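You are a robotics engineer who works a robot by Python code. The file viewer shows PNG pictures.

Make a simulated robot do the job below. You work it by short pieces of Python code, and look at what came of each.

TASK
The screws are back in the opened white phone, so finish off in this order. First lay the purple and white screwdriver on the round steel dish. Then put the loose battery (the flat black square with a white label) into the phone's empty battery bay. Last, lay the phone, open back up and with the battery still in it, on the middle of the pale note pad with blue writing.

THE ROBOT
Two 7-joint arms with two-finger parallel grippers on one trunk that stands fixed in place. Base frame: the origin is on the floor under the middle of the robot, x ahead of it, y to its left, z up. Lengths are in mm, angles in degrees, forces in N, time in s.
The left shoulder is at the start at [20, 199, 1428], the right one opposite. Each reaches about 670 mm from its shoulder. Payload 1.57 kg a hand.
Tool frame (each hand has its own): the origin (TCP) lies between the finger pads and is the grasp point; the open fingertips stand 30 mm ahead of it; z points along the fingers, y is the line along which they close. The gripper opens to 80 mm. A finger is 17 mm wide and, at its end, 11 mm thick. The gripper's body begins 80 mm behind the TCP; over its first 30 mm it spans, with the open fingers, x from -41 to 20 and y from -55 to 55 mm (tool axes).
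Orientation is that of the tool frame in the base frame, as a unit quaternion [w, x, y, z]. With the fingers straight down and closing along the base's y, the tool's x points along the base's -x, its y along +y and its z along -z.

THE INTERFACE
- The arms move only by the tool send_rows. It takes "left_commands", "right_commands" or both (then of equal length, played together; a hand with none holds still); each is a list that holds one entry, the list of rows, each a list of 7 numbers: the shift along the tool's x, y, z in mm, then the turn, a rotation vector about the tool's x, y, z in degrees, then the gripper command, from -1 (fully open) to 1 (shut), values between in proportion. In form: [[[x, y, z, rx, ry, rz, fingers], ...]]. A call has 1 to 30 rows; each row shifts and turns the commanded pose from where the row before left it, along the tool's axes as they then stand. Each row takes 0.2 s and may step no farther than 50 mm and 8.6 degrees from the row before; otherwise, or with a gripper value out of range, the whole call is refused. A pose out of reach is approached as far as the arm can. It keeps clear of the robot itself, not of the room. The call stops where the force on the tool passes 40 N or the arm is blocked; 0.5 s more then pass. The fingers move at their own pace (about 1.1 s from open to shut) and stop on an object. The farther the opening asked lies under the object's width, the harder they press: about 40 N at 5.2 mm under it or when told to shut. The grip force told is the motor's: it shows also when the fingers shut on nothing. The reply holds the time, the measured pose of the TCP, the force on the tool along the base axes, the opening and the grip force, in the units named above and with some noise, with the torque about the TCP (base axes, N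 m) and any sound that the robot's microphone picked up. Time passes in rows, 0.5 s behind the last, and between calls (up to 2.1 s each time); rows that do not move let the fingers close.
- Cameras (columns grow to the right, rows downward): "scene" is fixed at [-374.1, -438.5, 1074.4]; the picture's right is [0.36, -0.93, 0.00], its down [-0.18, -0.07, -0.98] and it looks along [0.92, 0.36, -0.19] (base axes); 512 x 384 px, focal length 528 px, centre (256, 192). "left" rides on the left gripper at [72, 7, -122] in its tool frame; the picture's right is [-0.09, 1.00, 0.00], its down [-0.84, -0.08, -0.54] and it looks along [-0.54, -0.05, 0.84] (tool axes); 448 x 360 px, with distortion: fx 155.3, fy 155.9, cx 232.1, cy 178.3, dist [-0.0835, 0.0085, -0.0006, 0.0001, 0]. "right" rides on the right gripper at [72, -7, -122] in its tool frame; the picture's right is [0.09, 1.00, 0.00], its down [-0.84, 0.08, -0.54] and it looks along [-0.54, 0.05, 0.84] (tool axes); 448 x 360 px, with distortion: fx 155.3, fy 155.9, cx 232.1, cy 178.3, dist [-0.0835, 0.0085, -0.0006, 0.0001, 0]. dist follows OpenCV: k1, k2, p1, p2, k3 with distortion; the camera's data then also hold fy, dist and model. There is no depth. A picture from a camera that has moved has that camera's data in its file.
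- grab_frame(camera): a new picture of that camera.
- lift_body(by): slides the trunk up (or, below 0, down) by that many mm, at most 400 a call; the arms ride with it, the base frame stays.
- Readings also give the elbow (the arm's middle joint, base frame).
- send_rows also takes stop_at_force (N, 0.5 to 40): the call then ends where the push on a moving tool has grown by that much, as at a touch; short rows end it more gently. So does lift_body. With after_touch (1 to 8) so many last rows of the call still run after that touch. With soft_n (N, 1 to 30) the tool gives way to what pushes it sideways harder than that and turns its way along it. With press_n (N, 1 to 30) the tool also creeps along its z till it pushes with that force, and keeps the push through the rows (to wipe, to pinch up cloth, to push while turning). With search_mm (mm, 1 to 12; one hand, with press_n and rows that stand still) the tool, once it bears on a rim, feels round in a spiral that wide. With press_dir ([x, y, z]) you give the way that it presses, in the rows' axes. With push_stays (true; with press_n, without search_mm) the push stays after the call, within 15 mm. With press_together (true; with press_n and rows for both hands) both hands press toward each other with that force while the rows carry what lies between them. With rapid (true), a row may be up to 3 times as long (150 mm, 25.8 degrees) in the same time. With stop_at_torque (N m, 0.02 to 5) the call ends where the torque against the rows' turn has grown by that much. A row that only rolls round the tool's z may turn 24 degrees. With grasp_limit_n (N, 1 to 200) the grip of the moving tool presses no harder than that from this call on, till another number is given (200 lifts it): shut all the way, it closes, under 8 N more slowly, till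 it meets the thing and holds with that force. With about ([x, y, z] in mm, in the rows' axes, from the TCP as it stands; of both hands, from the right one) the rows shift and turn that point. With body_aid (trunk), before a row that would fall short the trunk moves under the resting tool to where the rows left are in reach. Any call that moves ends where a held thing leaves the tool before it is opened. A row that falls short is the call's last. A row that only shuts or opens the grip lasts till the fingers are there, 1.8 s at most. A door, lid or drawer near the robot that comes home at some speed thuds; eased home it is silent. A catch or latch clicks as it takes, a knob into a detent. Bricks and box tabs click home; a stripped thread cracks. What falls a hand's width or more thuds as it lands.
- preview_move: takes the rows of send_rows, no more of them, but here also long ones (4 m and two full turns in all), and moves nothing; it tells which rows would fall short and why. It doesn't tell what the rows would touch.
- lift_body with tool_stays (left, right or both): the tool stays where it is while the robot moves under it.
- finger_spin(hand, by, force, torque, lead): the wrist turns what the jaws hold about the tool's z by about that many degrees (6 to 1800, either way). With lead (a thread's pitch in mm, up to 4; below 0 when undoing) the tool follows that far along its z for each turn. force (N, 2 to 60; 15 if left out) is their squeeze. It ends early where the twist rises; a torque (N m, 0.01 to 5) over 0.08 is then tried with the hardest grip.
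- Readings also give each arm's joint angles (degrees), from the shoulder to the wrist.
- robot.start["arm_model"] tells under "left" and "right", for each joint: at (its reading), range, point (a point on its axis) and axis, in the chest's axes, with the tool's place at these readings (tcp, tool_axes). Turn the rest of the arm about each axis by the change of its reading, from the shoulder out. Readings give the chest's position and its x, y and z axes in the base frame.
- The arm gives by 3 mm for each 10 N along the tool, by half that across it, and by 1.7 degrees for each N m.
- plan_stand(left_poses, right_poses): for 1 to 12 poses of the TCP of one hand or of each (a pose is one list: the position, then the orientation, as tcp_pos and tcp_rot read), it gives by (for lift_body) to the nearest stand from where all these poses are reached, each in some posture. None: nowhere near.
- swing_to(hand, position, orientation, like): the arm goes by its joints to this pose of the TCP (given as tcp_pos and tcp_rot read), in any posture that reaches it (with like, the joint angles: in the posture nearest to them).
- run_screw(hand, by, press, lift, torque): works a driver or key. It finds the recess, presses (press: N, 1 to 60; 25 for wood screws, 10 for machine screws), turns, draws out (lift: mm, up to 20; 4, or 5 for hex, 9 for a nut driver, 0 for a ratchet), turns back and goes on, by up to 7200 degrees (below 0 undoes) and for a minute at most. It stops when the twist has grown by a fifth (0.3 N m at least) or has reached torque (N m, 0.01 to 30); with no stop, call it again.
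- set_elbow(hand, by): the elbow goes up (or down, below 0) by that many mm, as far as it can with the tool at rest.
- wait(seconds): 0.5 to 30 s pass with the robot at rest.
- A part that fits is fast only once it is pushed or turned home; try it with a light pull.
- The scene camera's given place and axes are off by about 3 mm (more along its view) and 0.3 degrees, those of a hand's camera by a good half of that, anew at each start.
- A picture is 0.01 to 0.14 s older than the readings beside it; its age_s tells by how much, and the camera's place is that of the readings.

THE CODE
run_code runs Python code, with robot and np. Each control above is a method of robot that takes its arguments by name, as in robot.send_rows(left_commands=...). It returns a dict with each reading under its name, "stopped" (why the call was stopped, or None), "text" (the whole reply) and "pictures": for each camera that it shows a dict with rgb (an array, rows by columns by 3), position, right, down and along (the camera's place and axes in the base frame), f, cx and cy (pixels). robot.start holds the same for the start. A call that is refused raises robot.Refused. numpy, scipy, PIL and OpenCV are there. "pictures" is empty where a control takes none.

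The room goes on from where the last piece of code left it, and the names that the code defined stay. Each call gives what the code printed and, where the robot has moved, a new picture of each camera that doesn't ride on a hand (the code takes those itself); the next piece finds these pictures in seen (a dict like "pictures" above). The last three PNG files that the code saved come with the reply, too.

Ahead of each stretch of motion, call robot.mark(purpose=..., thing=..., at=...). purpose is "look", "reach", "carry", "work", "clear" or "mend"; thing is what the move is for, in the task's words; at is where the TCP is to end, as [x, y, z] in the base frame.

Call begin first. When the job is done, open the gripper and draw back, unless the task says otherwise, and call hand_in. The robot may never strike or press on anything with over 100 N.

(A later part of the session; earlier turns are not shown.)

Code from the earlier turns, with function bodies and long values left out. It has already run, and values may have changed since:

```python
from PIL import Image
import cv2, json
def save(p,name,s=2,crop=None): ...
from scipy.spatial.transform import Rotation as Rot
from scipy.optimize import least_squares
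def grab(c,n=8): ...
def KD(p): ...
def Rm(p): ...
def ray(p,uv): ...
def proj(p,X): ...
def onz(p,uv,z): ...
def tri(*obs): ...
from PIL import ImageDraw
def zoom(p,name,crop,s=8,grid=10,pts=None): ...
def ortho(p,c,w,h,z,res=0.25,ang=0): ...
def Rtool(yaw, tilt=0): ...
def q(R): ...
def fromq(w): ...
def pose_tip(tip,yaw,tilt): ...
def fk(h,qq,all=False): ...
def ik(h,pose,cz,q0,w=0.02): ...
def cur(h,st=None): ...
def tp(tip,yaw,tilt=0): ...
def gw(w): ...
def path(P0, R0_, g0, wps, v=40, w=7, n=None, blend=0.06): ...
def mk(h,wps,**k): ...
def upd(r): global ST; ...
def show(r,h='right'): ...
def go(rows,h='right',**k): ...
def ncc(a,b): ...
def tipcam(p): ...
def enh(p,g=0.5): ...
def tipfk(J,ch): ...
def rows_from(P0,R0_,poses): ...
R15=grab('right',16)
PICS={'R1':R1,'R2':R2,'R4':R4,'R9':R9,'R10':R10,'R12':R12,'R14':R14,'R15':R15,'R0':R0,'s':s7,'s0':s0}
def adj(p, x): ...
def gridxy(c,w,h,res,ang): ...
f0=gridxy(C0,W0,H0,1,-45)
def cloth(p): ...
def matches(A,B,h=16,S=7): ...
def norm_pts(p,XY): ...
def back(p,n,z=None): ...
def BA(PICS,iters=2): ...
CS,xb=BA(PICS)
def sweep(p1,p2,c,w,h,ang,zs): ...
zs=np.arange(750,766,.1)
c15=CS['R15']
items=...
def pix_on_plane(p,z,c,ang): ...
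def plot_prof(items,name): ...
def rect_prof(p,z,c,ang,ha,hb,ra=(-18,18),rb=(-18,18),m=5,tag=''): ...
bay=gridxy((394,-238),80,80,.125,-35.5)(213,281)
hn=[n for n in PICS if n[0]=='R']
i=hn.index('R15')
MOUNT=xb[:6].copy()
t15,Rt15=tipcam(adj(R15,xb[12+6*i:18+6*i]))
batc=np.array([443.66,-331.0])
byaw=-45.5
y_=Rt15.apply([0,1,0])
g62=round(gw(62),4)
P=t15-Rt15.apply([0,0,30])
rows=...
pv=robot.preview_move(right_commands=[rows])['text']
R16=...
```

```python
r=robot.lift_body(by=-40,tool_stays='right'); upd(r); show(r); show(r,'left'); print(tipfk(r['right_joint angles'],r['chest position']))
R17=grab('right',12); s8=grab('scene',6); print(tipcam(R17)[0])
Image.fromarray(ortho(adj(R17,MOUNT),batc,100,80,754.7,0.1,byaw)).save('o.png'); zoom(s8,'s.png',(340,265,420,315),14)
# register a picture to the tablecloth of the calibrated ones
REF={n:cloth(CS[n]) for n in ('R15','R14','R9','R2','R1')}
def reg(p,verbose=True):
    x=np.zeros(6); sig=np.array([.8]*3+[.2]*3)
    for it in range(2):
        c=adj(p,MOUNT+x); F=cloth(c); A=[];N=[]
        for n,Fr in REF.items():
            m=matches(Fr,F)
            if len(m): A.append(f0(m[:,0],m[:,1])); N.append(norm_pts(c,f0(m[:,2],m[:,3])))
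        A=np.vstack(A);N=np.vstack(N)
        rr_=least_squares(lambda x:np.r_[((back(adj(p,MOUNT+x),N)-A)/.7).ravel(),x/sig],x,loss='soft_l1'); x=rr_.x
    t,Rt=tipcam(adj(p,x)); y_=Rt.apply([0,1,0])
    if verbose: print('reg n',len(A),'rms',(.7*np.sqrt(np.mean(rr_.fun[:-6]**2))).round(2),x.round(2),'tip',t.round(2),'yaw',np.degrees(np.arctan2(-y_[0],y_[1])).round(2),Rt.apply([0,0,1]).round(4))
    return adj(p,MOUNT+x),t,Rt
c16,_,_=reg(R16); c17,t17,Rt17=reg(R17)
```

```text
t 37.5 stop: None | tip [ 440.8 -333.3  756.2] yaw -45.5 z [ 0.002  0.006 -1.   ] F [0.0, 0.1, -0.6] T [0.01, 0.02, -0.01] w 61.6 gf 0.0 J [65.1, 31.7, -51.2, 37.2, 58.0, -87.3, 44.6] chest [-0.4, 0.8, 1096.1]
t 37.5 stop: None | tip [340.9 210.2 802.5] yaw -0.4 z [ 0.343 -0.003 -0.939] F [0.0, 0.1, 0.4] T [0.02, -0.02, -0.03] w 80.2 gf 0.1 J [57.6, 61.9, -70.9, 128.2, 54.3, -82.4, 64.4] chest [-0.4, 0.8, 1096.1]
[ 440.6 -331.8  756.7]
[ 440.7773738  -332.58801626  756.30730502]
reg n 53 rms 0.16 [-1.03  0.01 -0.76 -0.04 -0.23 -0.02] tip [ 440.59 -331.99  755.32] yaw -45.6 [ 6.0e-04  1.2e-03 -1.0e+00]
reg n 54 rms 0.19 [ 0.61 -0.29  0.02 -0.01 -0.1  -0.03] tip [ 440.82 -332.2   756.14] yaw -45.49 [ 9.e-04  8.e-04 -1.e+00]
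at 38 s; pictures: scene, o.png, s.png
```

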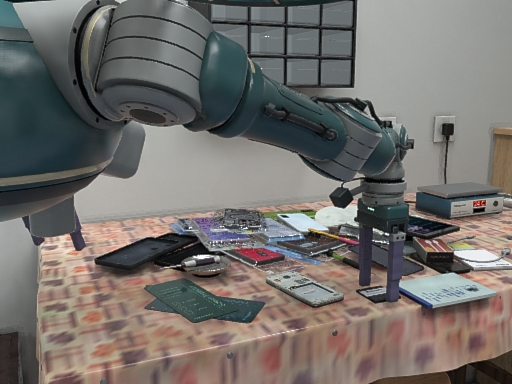

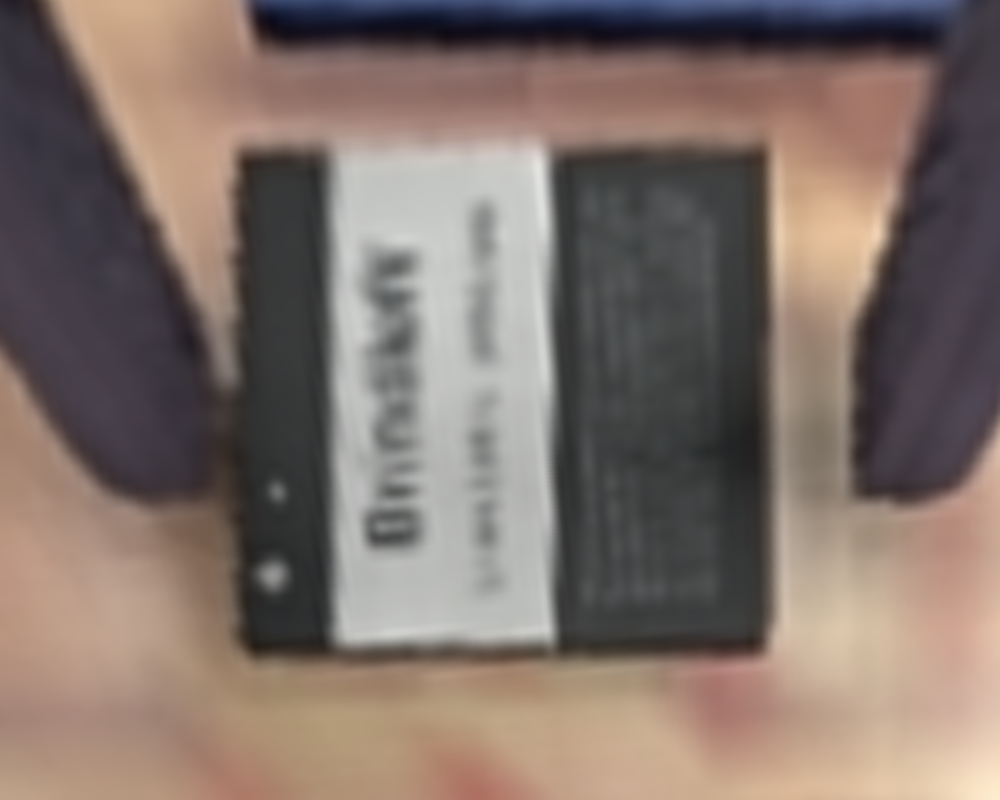

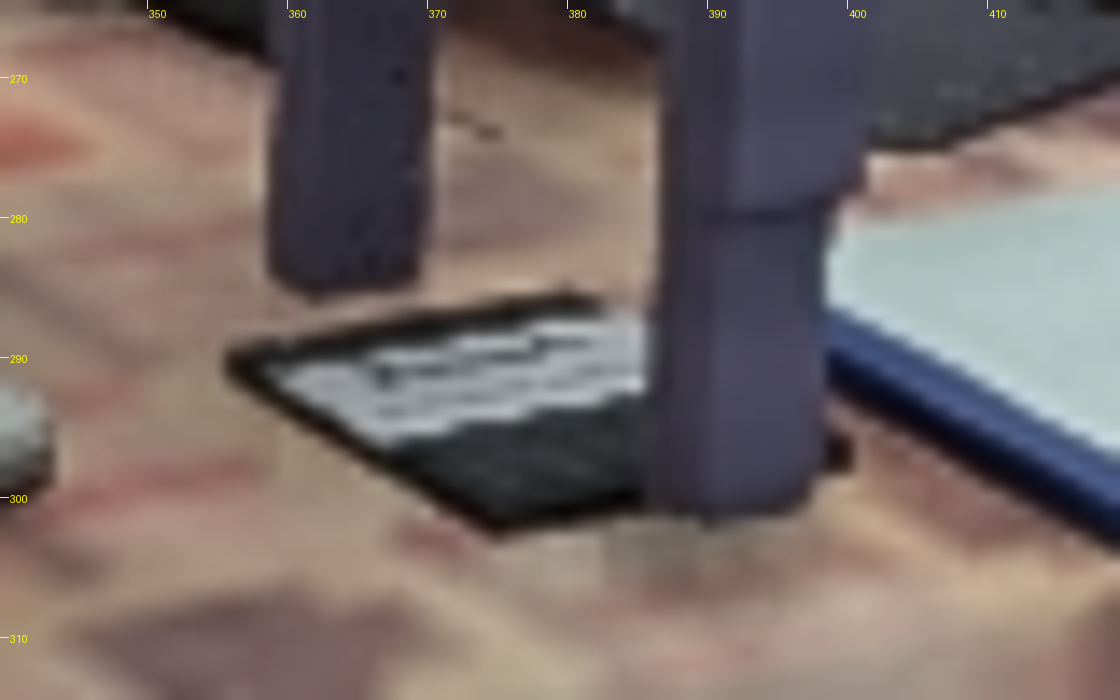

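```python
P=t17-Rt17.apply([0,0,30])
rows=rows_from(P,Rt17,[(*tp((*batc,z),byaw,0),g62) for z in (755.5,753.5,752,751,750,749,748,747)])
r=go(rows,stop_at_force=3); print(tipfk(r['right_joint angles'],r['chest position']))
R18=grab('right',12); c18,t18,Rt18=reg(R18)
if r['stopped'] and t18[2]<752:
    r=go([[0,0,0,0,0,0,1.]],grasp_limit_n=10)
    R19=grab('right',12); c19,t19,Rt19=reg(R19); s9=grab('scene',6)
    Image.fromarray(ortho(c19,batc,100,80,754.7,0.1,byaw)).save('o.png'); zoom(s9,'s.png',(340,265,420,315),14)
```

```text
t 39.4 stop: stopped in row 7 (right hand): the force on the tool changed by as much as was asked; the commanded pose now lies on the row's line, as far along as the tool got | tip [ 443.1 -331.1  750.4] yaw -45.5 z [-0.008  0.001 -1.   ] F [-0.1, 0.2, 0.4] T [0.01, 0.01, 0.03] w 61.6 gf 0.2 J [66.3, 29.0, -51.6, 31.5, 57.3, -85.7, 42.3] chest [-0.4, 0.8, 1096.1]
   > right joints allow a turn about the tool's z of: [130.0, -210.0]
   > stopped in row 7 (right hand): the force on the tool changed by as much as was asked; the commanded pose now lies on the row's line, as far along as the tool got
[ 442.3 -330.2  750.6]
reg n 51 rms 0.18 [ 0.12  0.    0.02 -0.03 -0.15 -0.05] tip [ 442.8  -331.28  750.54] yaw -45.46 [-0.0065 -0.0024 -1.    ]
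t 40.5 stop: None | tip [ 444.2 -329.9  750. ] yaw -45.5 z [-0.008  0.001 -1.   ] F [0.1, 0.3, 0.1] T [-0.01, -0.02, 0.02] w 53.0 gf 9.2 J [66.0, 29.2, -51.5, 32.3, 57.3, -85.9, 42.8] chest [-0.4, 0.8, 1096.2]
   > right joints allow a turn about the tool's z of: [130.0, -210.0]
reg n 50 rms 0.19 [-0.44 -0.9   0.01  0.04 -0.24 -0.13] tip [ 442.51 -330.28  750.86] yaw -45.47 [-0.0105 -0.0027 -0.9999]
at 41 s; pictures: scene, o.png, s.png
```

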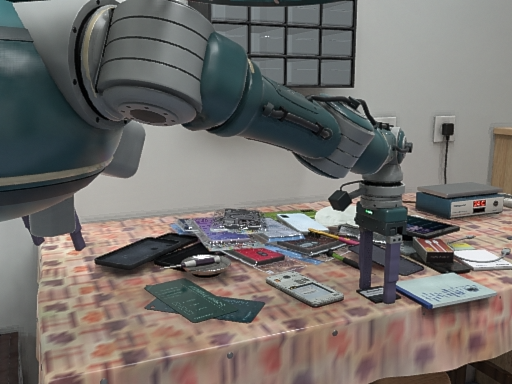

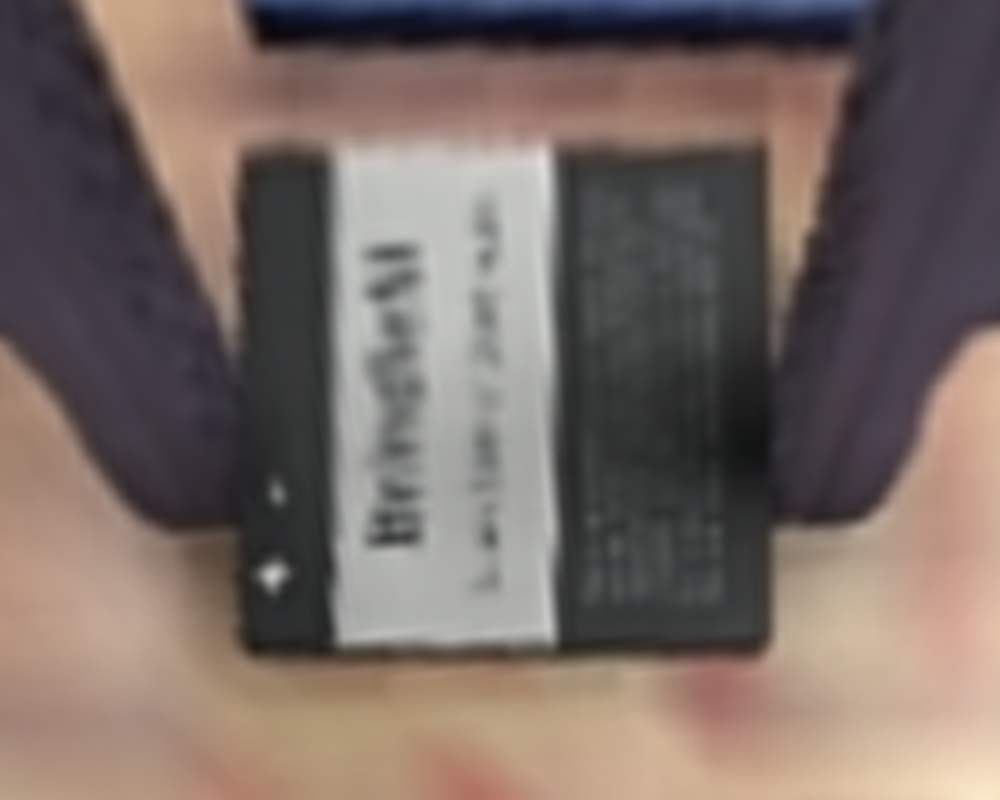

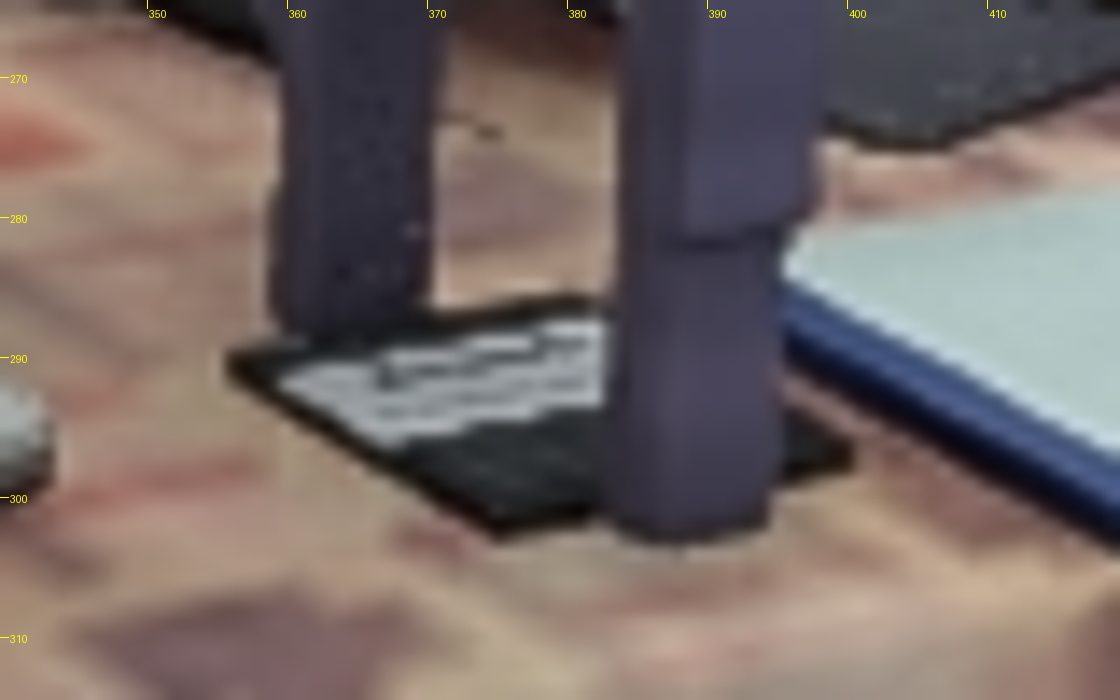

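```python
bayc=np.array([405.69,-229.74]); bayyaw=-35.8
bc0=np.array([443.4,-331.6,750.6])
P19=t19-Rt19.apply([0,0,30])
def hold_pose(c,dyaw):  # tool pose that puts the battery's underside centre at c
    Rz=Rot.from_euler('z',dyaw,degrees=True); return np.array(c)+Rz.apply(P19-bc0),Rz*Rt19
wps=[(*hold_pose((442.5,-329.5,772),0),1),(*hold_pose((*(bayc+[2,-5]),773),9.7),1),(*hold_pose((*bayc,763),9.7),1)]
rows=rows_from(P19,Rt19,path(P19,Rt19,1,wps,v=18))
pv=robot.preview_move(right_commands=[rows])['text']; print(pv,len(rows))
if 'every row' in pv:
    robot.mark(purpose='carry',thing='loose battery',at=[404.6,-228.6,789.])
    r=go(rows); R20=grab('right',12); s10=grab('scene',8); c20,t20,Rt20=reg(R20); print('want tip',(wps[-1][0]+wps[-1][1].apply([0,0,30])).round(2))
    Image.fromarray(ortho(c20,bayc,130,90,759,0.1,bayyaw)).save('o.png'); zoom(s10,'s.png',(260,262,350,315),14)
```

```text
every row is in reach 9
t 42.7 stop: None | tip [ 405.2 -233.3  762.9] yaw -36.1 z [-0.011 -0.001 -1.   ] F [0.2, 0.3, -0.2] T [0.02, 0.02, 0.0] w 53.3 gf 8.6 J [55.1, 33.9, -51.0, 73.8, 57.9, -97.7, 64.0] chest [-0.4, 0.8, 1096.2]
   > right joints allow a turn about the tool's z of: [160.0, -240.0]
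reg n 83 rms 0.43 [ 0.51 -0.67  1.7   0.    0.01  0.13] tip [ 404.9  -231.85  763.29] yaw -36.1 [-6.9e-03 -2.0e-04 -1.0e+00]
want tip [ 404.59 -228.59  763.26]
at 43 s; pictures: scene, o.png, s.png
```

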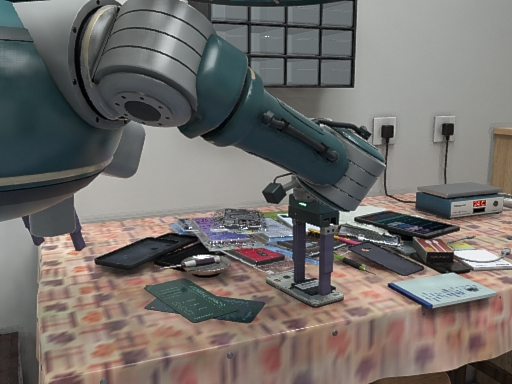

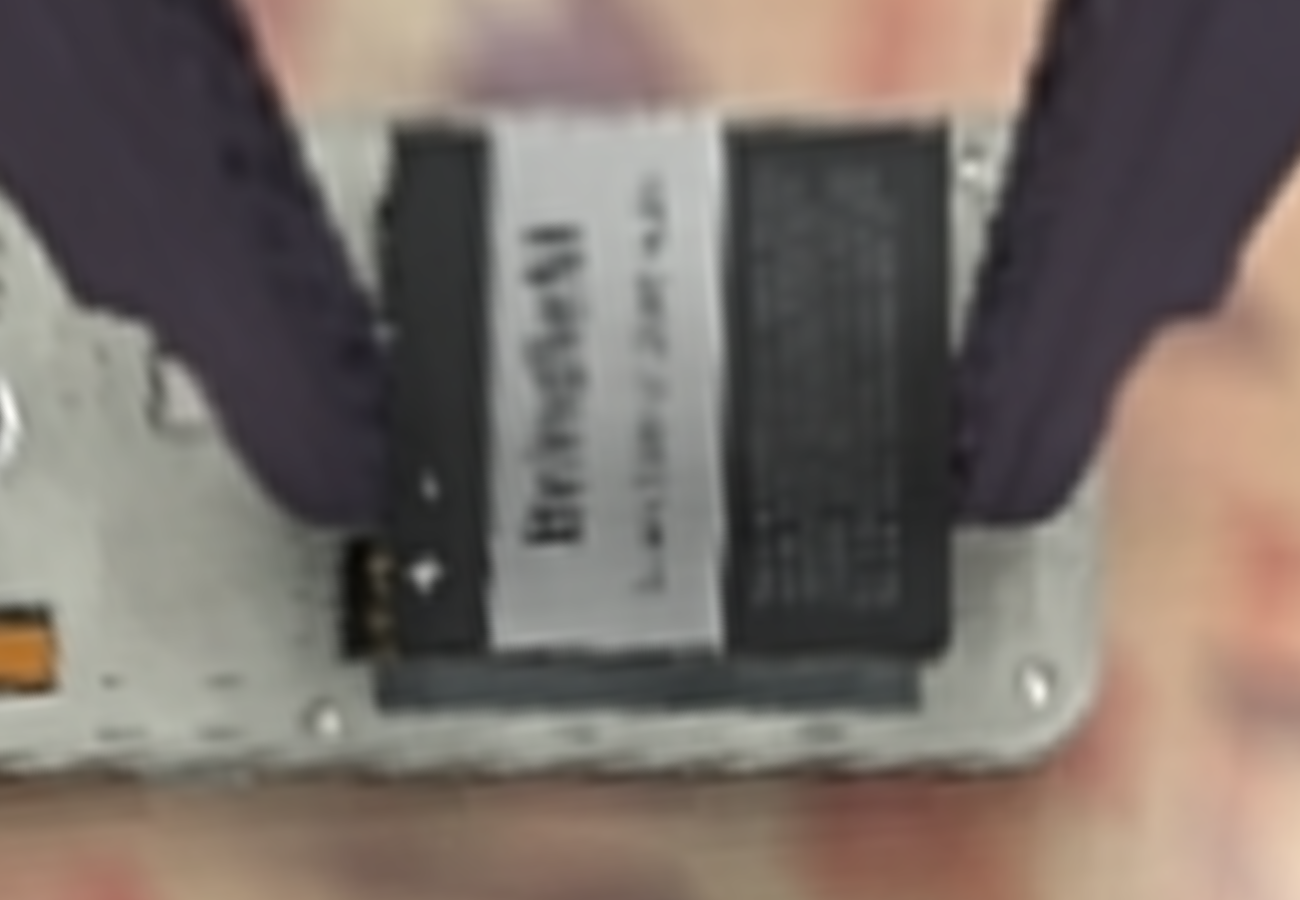

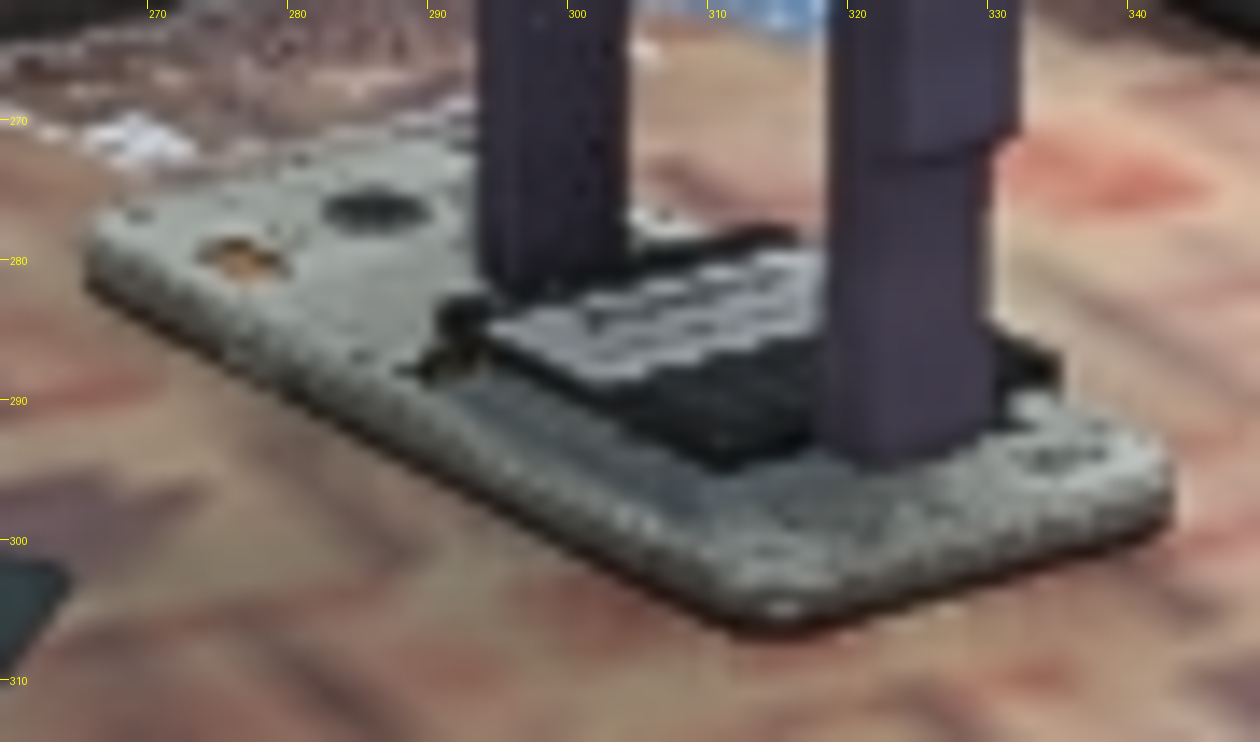

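```python
from scipy.special import erf
def edge(p,z,c,ang,axis,pos,rng,m=2.2,ch=None,pp=None):
    a,b,val=pp if pp is not None else pix_on_plane(p,z,c,ang); s,o=(a,b) if axis=='a' else (b,a)
    k=(abs(s-pos)<m)&np.any([(o>r0)&(o<r1) for r0,r1 in rng],0); s,o=s[k],o[k]; v=val[k].mean(1) if ch is None else val[k]@np.array(ch)
    lo,hi=v[s<pos].mean(),v[s>pos].mean(); om=o.mean(); on=(o-om)/20
    f=lambda x:(x[3]+x[5]*on)+((x[4]+x[6]*on)-(x[3]+x[5]*on))*.5*(1+erf((s-x[0]-x[1]*o)/x[2]))-v
    x=least_squares(f,[pos,0,.7,lo,hi,0,0],loss='soft_l1',f_scale=6).x
    return round(x[0],2),round(np.degrees(x[1])*(-1 if axis=='a' else 1)*(-1 if axis=='b' else 1),2) if False else round(np.degrees(-x[1] if axis=='a' else x[1]),2)
def bat_edges(p,z,c,ang,da=0,db=0):
    pp=pix_on_plane(p,z,c,ang); E=lambda *x,**k:edge(p,z,c,ang,*x,pp=pp,**k)
    out={'lab+':E('b',17.3+db,[(-22+da,22+da)]),'lab-':E('b',-4.7+db,[(-22+da,22+da)]),'top':E('b',26.7+db,[(-23+da,-15+da),(14+da,23+da)]),'bot':E('b',-26.7+db,[(-23+da,-15+da),(12+da,23+da)]),
      'labnear':E('a',-24.7+da,[(-3+db,15+db)],m=1.2),'far':E('a',25+da,[(-24+db,-8+db),(19+db,24+db)])}
    return out
for nm,p in (('15',c15),('17',c17),('19',c19)): print(nm,bat_edges(p,754.7,batc,byaw,db=-.4))
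def bay_edges(p):
    pp=pix_on_plane(p,759,bayc,bayyaw); E=lambda *x,**k:edge(p,759,bayc,bayyaw,*x,pp=pp,**k)
    return pp,E
pp,E=bay_edges(c15); print('bay15 near',E('a',-26.3,[(-25,25)],m=.9),'far',E('a',26,[(-24,24)],m=1.6),'top',E('b',27.6,[(-6,24),(-25,-22)],m=1.1),'bot',E('b',-27.4,[(-24,24)],m=1.6))
pp,E=bay_edges(c20); print('bay20 near',E('a',-26,[(-25,25)]),'top',E('b',27.5,[(-25,-22)]),'bot',E('b',-27.2,[(-25,-22)]))
print('bat20',bat_edges(c20,767.1,bayc,bayyaw,da=2.4,db=-2.4))
Image.fromarray(np.hstack([np.array(Image.fromarray(p['rgb']).crop((195,125,270,185)).resize((750,600),Image.BICUBIC)) for p in (R19,R20)])).save('a.png')
```

```text
15 {'lab+': (np.float64(17.09), np.float64(0.41)), 'lab-': (np.float64(-4.96), np.float64(0.54)), 'top': (np.float64(26.77), np.float64(0.21)), 'bot': (np.float64(-26.52), np.float64(0.43)), 'labnear': (np.float64(-27.65), np.float64(-6.52)), 'far': (np.float64(25.39), np.float64(0.31))}
17 {'lab+': (np.float64(17.05), np.float64(0.48)), 'lab-': (np.float64(-4.93), np.float64(0.48)), 'top': (np.float64(26.66), np.float64(0.22)), 'bot': (np.float64(-26.61), np.float64(1.05)), 'labnear': (np.float64(-24.48), np.float64(0.18)), 'far': (np.float64(24.97), np.float64(0.14))}
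19 {'lab+': (np.float64(16.55), np.float64(0.35)), 'lab-': (np.float64(-5.42), np.float64(0.37)), 'top': (np.float64(26.33), np.float64(-0.04)), 'bot': (np.float64(-27.19), np.float64(0.39)), 'labnear': (np.float64(-24.3), np.float64(0.4)), 'far': (np.float64(25.3), np.float64(0.37))}
bay15 near (np.float64(-26.13), np.float64(0.04)) far (np.float64(26.21), np.float64(0.47)) top (np.float64(27.71), np.float64(0.16)) bot (np.float64(-27.29), np.float64(-0.03))
bay20 near (np.float64(-26.2), np.float64(-0.01)) top (np.float64(29.13), np.float64(3.55)) bot (np.float64(-25.51), np.float64(3.71))
bat20 {'lab+': (np.float64(14.64), np.float64(0.12)), 'lab-': (np.float64(-7.33), np.float64(-0.01)), 'top': (np.float64(28.4), np.float64(-9.79)), 'bot': (np.float64(-29.01), np.float64(0.07)), 'labnear': (np.float64(-22.37), np.float64(0.01)), 'far': (np.float64(27.07), np.float64(0.25))}
at 43 s; pictures: a.png
```

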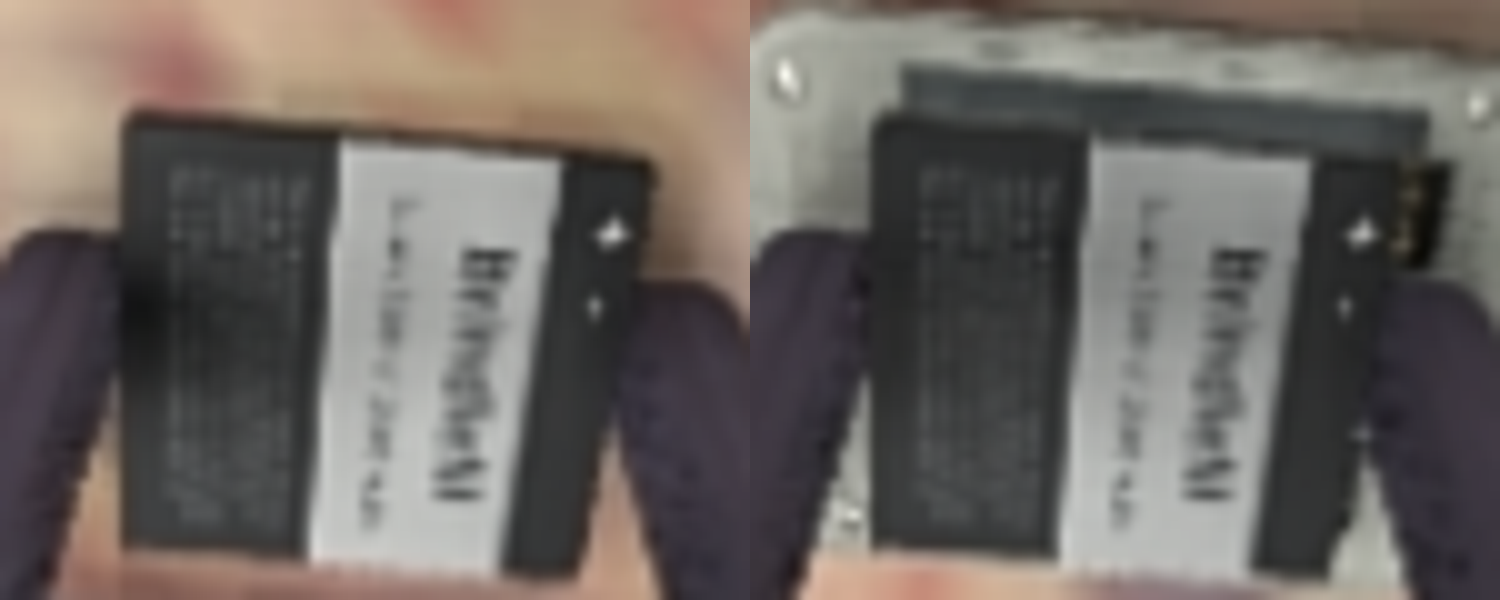

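```python
ea=np.array([np.cos(np.radians(bayyaw)),np.sin(np.radians(bayyaw)),0]); eb=np.array([-ea[1],ea[0],0]); ez=np.array([0,0,1.])
def nudge(Rt,steps,g=1.):  # steps: (da,db,dz) in the bay's axes
    return [[*map(float,Rt.inv().apply(a*ea+b*eb+z*ez)),0,0,0,g] for a,b,z in steps]
r=go(nudge(Rt20,[(-1.6,1.6,-1),(-.85,.9,-1.5),(0,0,0)]))
R21=grab('right',12); c21,t21,Rt21=reg(R21)
def state(c,t,da=0,db=0):
    z=t[2]-t19[2]+754.7; e=bat_edges(c,z,bayc,bayyaw,da,db); pp,E=bay_edges(c)
    print({k:tuple(map(float,v)) for k,v in e.items()})
    print('battery top z',z.round(2),'a',round((e['labnear'][0]+e['far'][0])/2,2),'b',round((e['lab+'][0]+e['lab-'][0])/2-5.95,2),'ang',round((e['lab+'][1]+e['lab-'][1])/2,2))
state(c21,t21); s11=grab('scene',8)
Image.fromarray(ortho(c21,bayc,130,90,759,0.1,bayyaw)).save('o.png'); zoom(s11,'s.png',(260,262,350,315),14)
```

```text
t 43.4 stop: None | tip [ 404.  -227.3  760.8] yaw -36.1 z [-0.009 -0.001 -1.   ] F [-0.3, 0.8, -0.6] T [0.02, 0.0, 0.01] w 53.3 gf 7.8 J [54.9, 33.4, -51.2, 73.9, 57.6, -97.5, 64.6] chest [-0.5, 0.8, 1096.2]
   > right joints allow a turn about the tool's z of: [160.0, -240.0]
reg n 84 rms 0.39 [-0.46  0.57 -1.05 -0.06  0.04  0.12] tip [ 404.7  -227.18  761.15] yaw -36.07 [-0.0073  0.     -1.    ]
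{'lab+': (18.34, -0.06), 'lab-': (-3.55, -0.19), 'top': (15.04, 350.15), 'bot': (-25.82, 0.11), 'labnear': (-25.06, 0.93), 'far': (24.05, 0.57)}
battery top z 764.99 a -0.5 b 1.44 ang -0.12
at 43 s; pictures: scene, o.png, s.png
```

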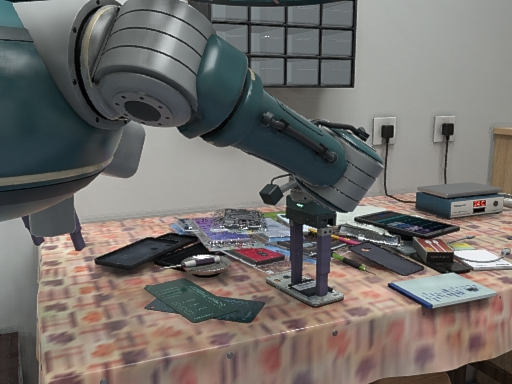

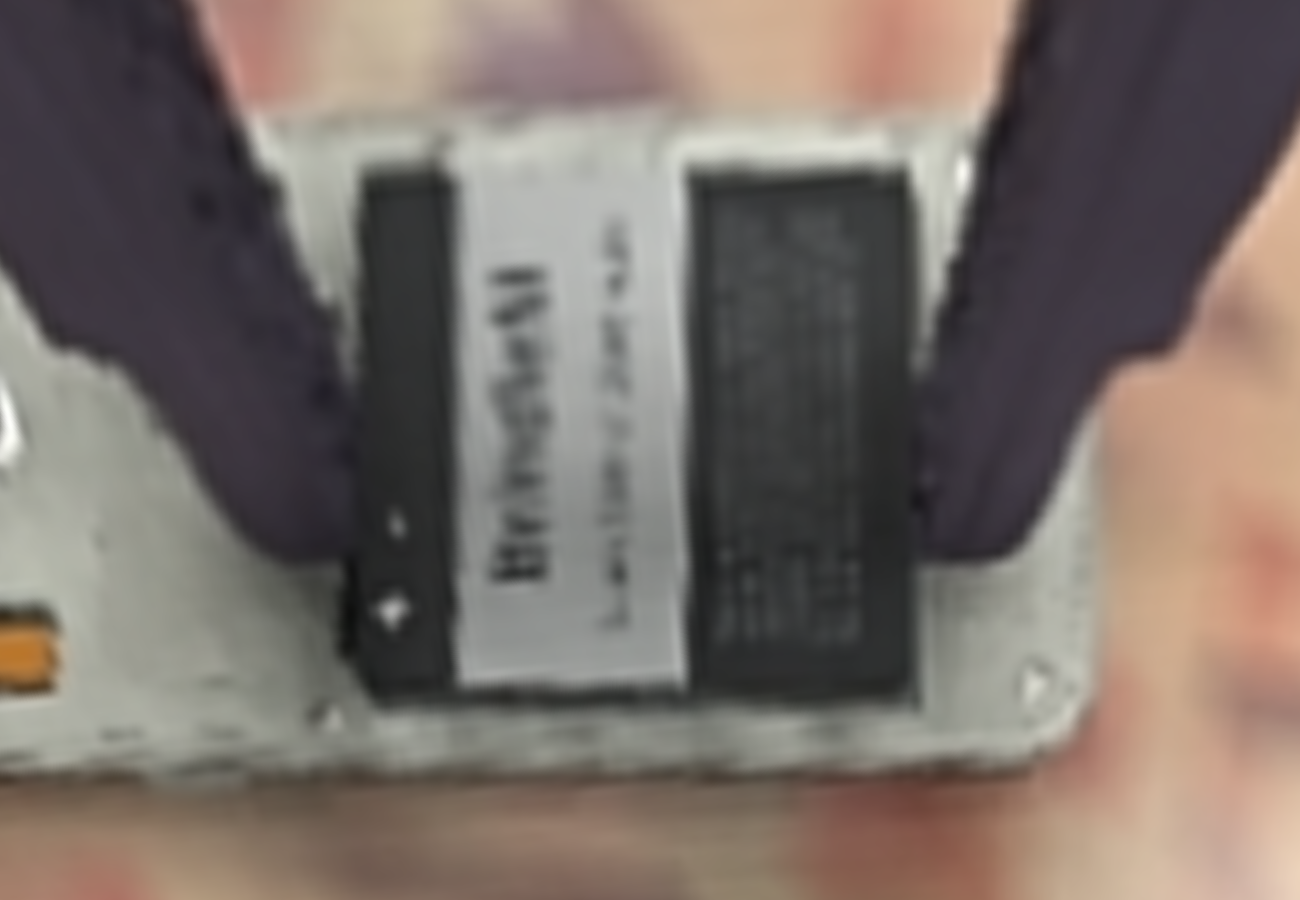

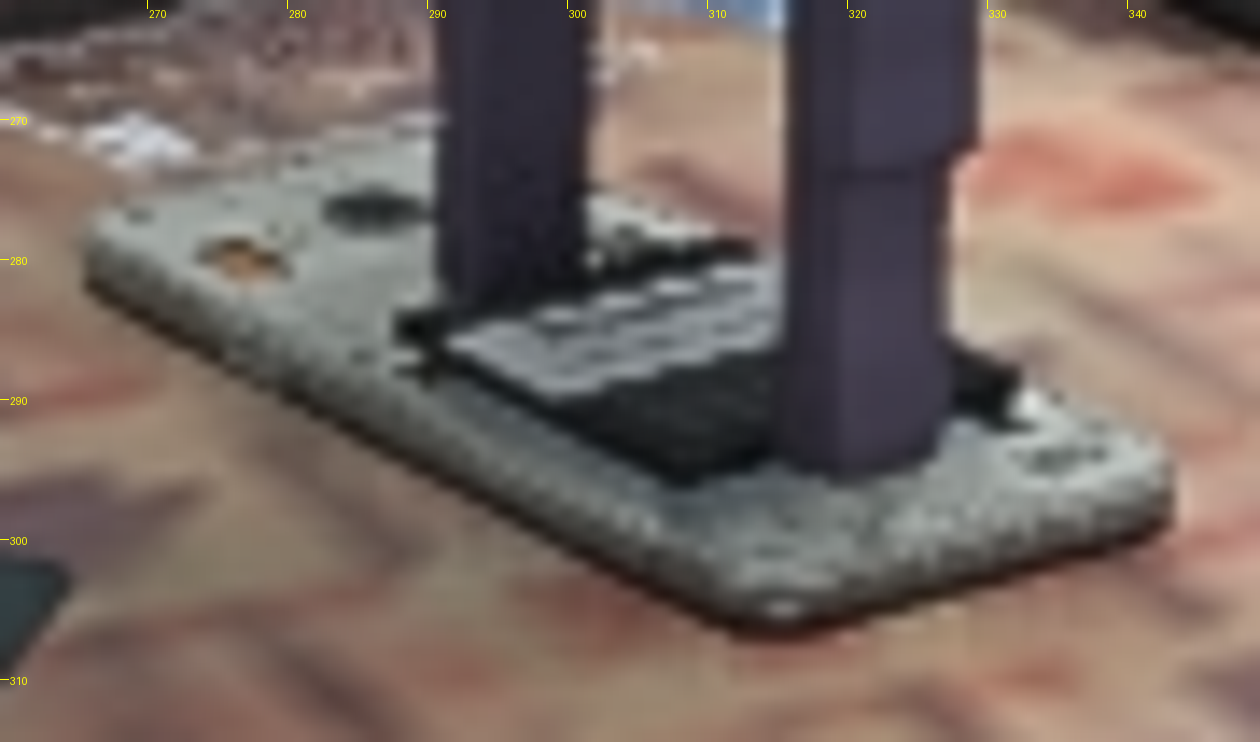

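```python
r=robot.wait(seconds=0.5); upd(r); show(r)
R22=grab('right',12); c22,t22,Rt22=reg(R22); state(c22,t22,-.4,1.4)
```

```text
t 43.9 stop: None | tip [ 404.  -227.4  760.8] yaw -36.1 z [-0.009 -0.001 -1.   ] F [-0.2, -1.3, -0.9] T [-0.04, 0.01, -0.02] w 53.3 gf 8.4 J [54.9, 33.4, -51.2, 73.9, 57.6, -97.5, 64.6] chest [-0.4, 0.8, 1096.2]
reg n 86 rms 0.39 [-0.47  0.48 -1.18 -0.07  0.03  0.1 ] tip [ 404.72 -227.23  761.23] yaw -36.06 [-7.e-03 -1.e-04 -1.e+00]
{'lab+': (18.31, 0.18), 'lab-': (-3.66, 0.09), 'top': (28.12, -723.96), 'bot': (-25.85, 0.11), 'labnear': (-25.28, -0.17), 'far': (24.35, -0.06)}
battery top z 765.07 a -0.46 b 1.37 ang 0.14
at 44 s; pictures: scene
```

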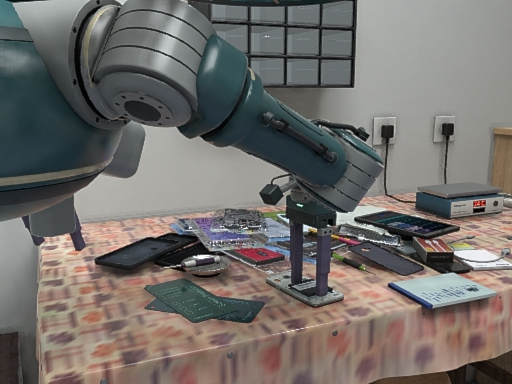

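```python
r=go(nudge(Rt22,[(.45,-1.2,-1.0),(0,0,0),(0,0,0)]))
R23=grab('right',12); c23,t23,Rt23=reg(R23); state(c23,t23); s11=grab('scene',8)
Image.fromarray(ortho(c23,bayc,130,90,759,0.1,bayyaw)).save('o.png'); zoom(s11,'s.png',(260,262,350,315),14)
```

```text
t 44.6 stop: None | tip [ 404.3 -227.3  760.7] yaw -36.1 z [-0.009 -0.001 -1.   ] F [0.2, -0.8, -0.5] T [0.0, -0.02, 0.0] w 53.3 gf 7.8 J [54.8, 33.4, -51.2, 73.8, 57.5, -97.3, 64.5] chest [-0.4, 0.8, 1096.2]
   > right joints allow a turn about the tool's z of: [160.0, -240.0]
reg n 86 rms 0.39 [-0.88 -0.6   0.19 -0.01 -0.07 -0.04] tip [ 404.64 -227.22  760.11] yaw -36.06 [-8.5e-03 -3.0e-04 -1.0e+00]
{'lab+': (18.28, -0.08), 'lab-': (-3.64, -0.14), 'top': (28.16, -0.68), 'bot': (-25.92, 0.2), 'labnear': (-25.07, 1.0), 'far': (24.06, 0.23)}
battery top z 763.95 a -0.51 b 1.37 ang -0.11
at 45 s; pictures: scene, o.png, s.png
```

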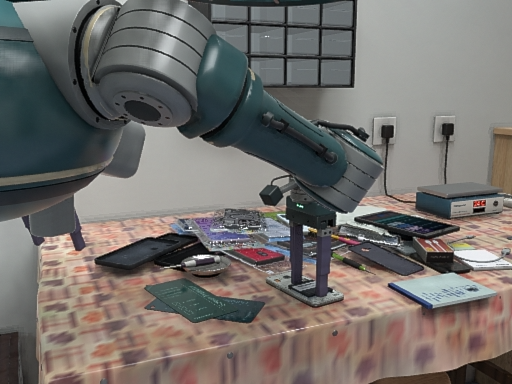

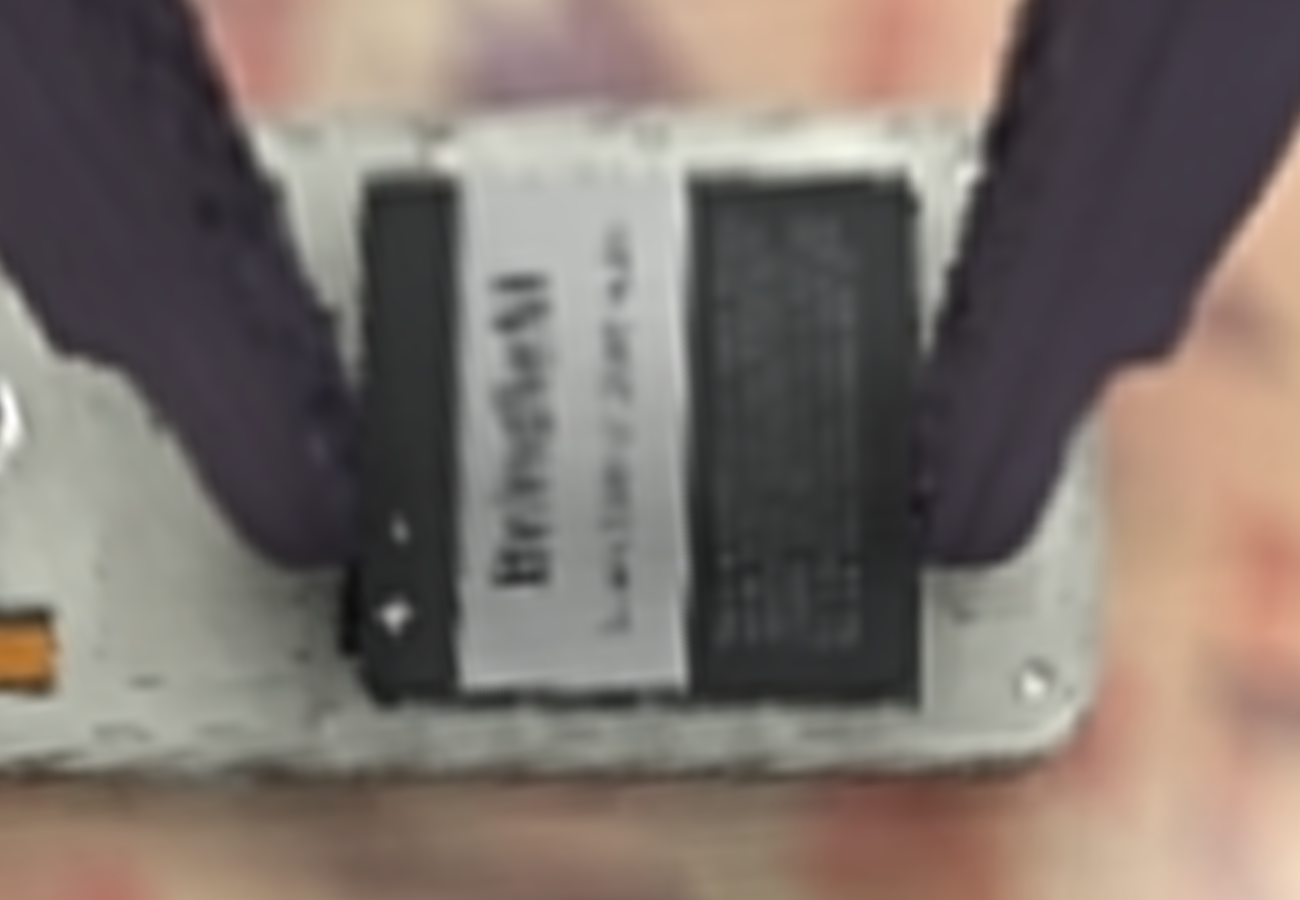

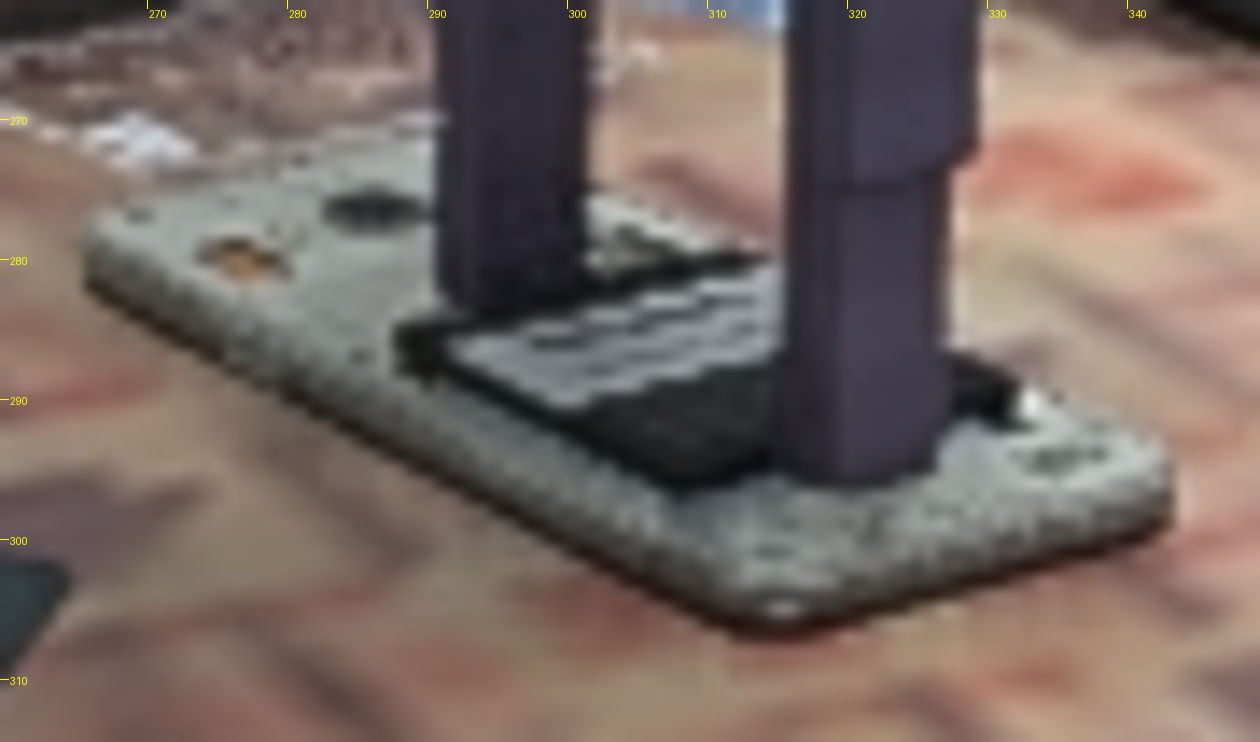

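```python
r=go(nudge(Rt23,[(.45,-1.1,0),(0,0,0),(0,0,0)]))
R24=grab('right',12); c24,t24,Rt24=reg(R24); state(c24,t24); s11=grab('scene',8)
Image.fromarray(ortho(c24,bayc,130,90,759,0.1,bayyaw)).save('o.png'); zoom(s11,'s.png',(260,262,350,315),14)
```

```text
t 45.3 stop: None | tip [ 404.8 -229.3  759.6] yaw -36.1 z [-0.009 -0.001 -1.   ] F [-0.2, -0.1, -0.6] T [-0.01, -0.02, -0.04] w 53.3 gf 8.4 J [54.8, 33.4, -51.2, 73.6, 57.5, -97.2, 64.3] chest [-0.4, 0.8, 1096.2]
   > right joints allow a turn about the tool's z of: [160.0, -240.0]
reg n 85 rms 0.4 [-0.71 -0.98 -0.24  0.07 -0.01  0.06] tip [ 405.01 -228.05  760.05] yaw -36.07 [-0.0094 -0.0013 -1.    ]
{'lab+': (17.81, 0.04), 'lab-': (-4.17, -0.1), 'top': (27.38, 0.29), 'bot': (-26.34, 0.13), 'labnear': (-24.44, -9.38), 'far': (25.1, 0.08)}
battery top z 763.89 a 0.33 b 0.87 ang -0.03
at 45 s; pictures: scene, o.png, s.png
```

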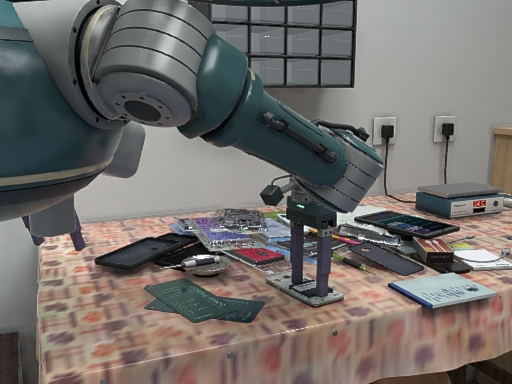

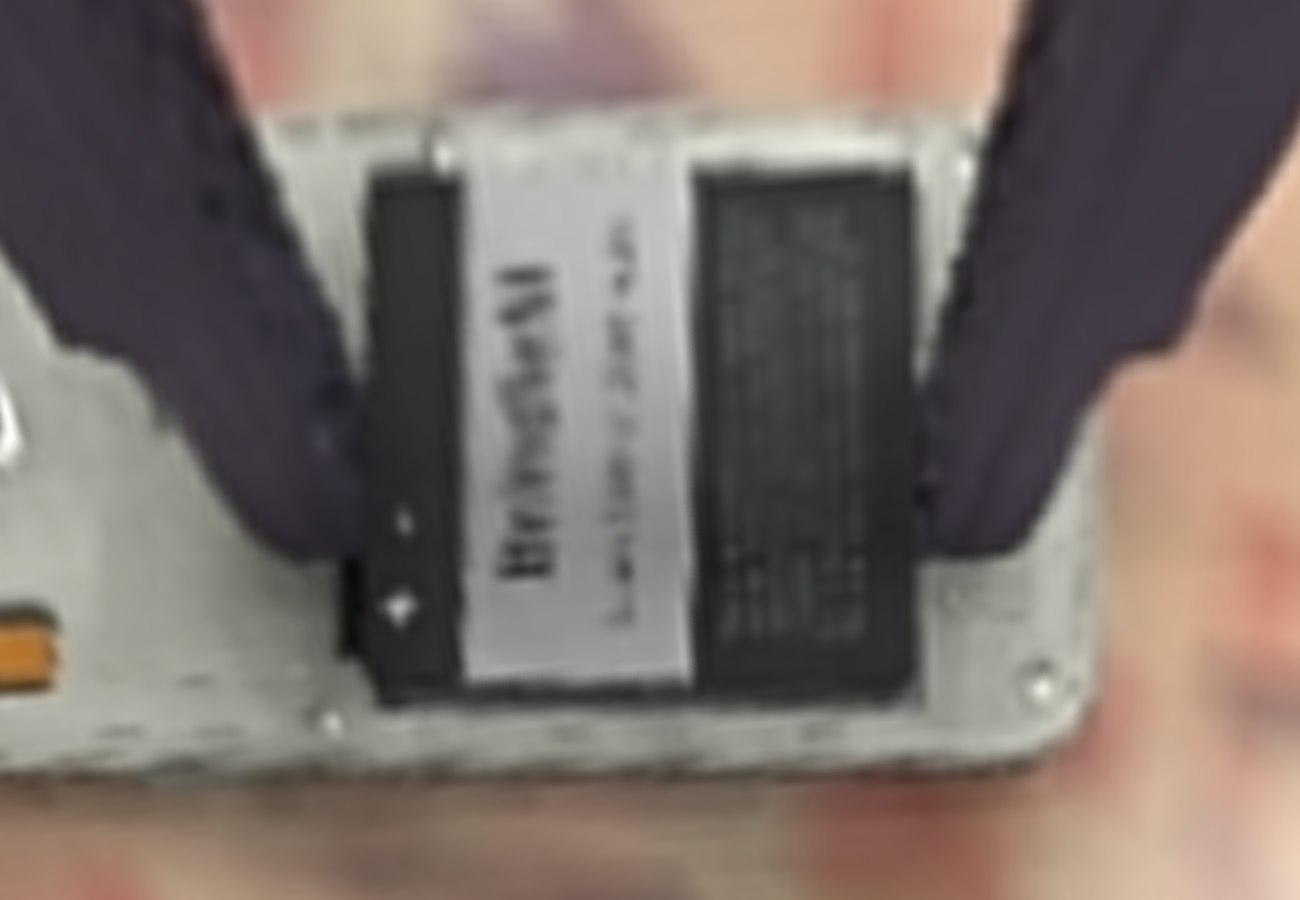

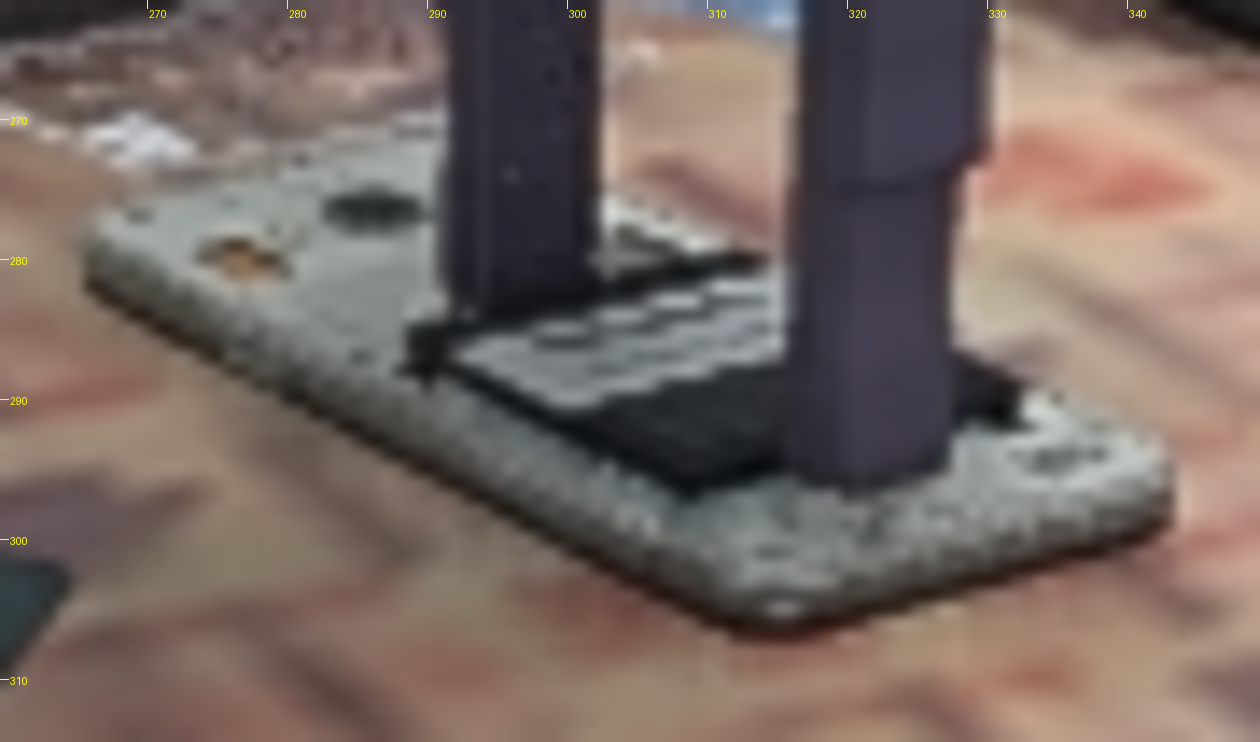

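```python
r=go(nudge(Rt24,[(-.15,-.75,-.6),(0,0,0),(0,0,0)]))
R25=grab('right',12); c25,t25,Rt25=reg(R25); state(c25,t25); s11=grab('scene',8)
Image.fromarray(ortho(c25,bayc,130,90,759,0.1,bayyaw)).save('o.png'); zoom(s11,'s.png',(260,262,350,315),14)
```

```text
t 46.0 stop: None | tip [ 404.2 -229.   758.4] yaw -36.1 z [-0.009 -0.001 -1.   ] F [-0.4, -1.0, -0.3] T [0.03, -0.02, 0.01] w 53.1 gf 7.8 J [54.5, 33.7, -51.1, 74.0, 57.5, -97.1, 64.4] chest [-0.4, 0.8, 1096.2]
   > right joints allow a turn about the tool's z of: [160.0, -240.0]
reg n 85 rms 0.42 [-0.94  0.64 -0.39 -0.12  0.    0.07] tip [ 403.9  -228.54  758.89] yaw -36.1 [-6.6e-03 -6.0e-04 -1.0e+00]
{'lab+': (16.78, 0.16), 'lab-': (-5.17, 0.11), 'top': (-23.33, -3.9), 'bot': (-26.89, 0.15), 'labnear': (-25.0, 0.34), 'far': (24.35, 0.17)}
battery top z 762.74 a -0.32 b -0.14 ang 0.14
at 46 s; pictures: scene, o.png, s.png
```

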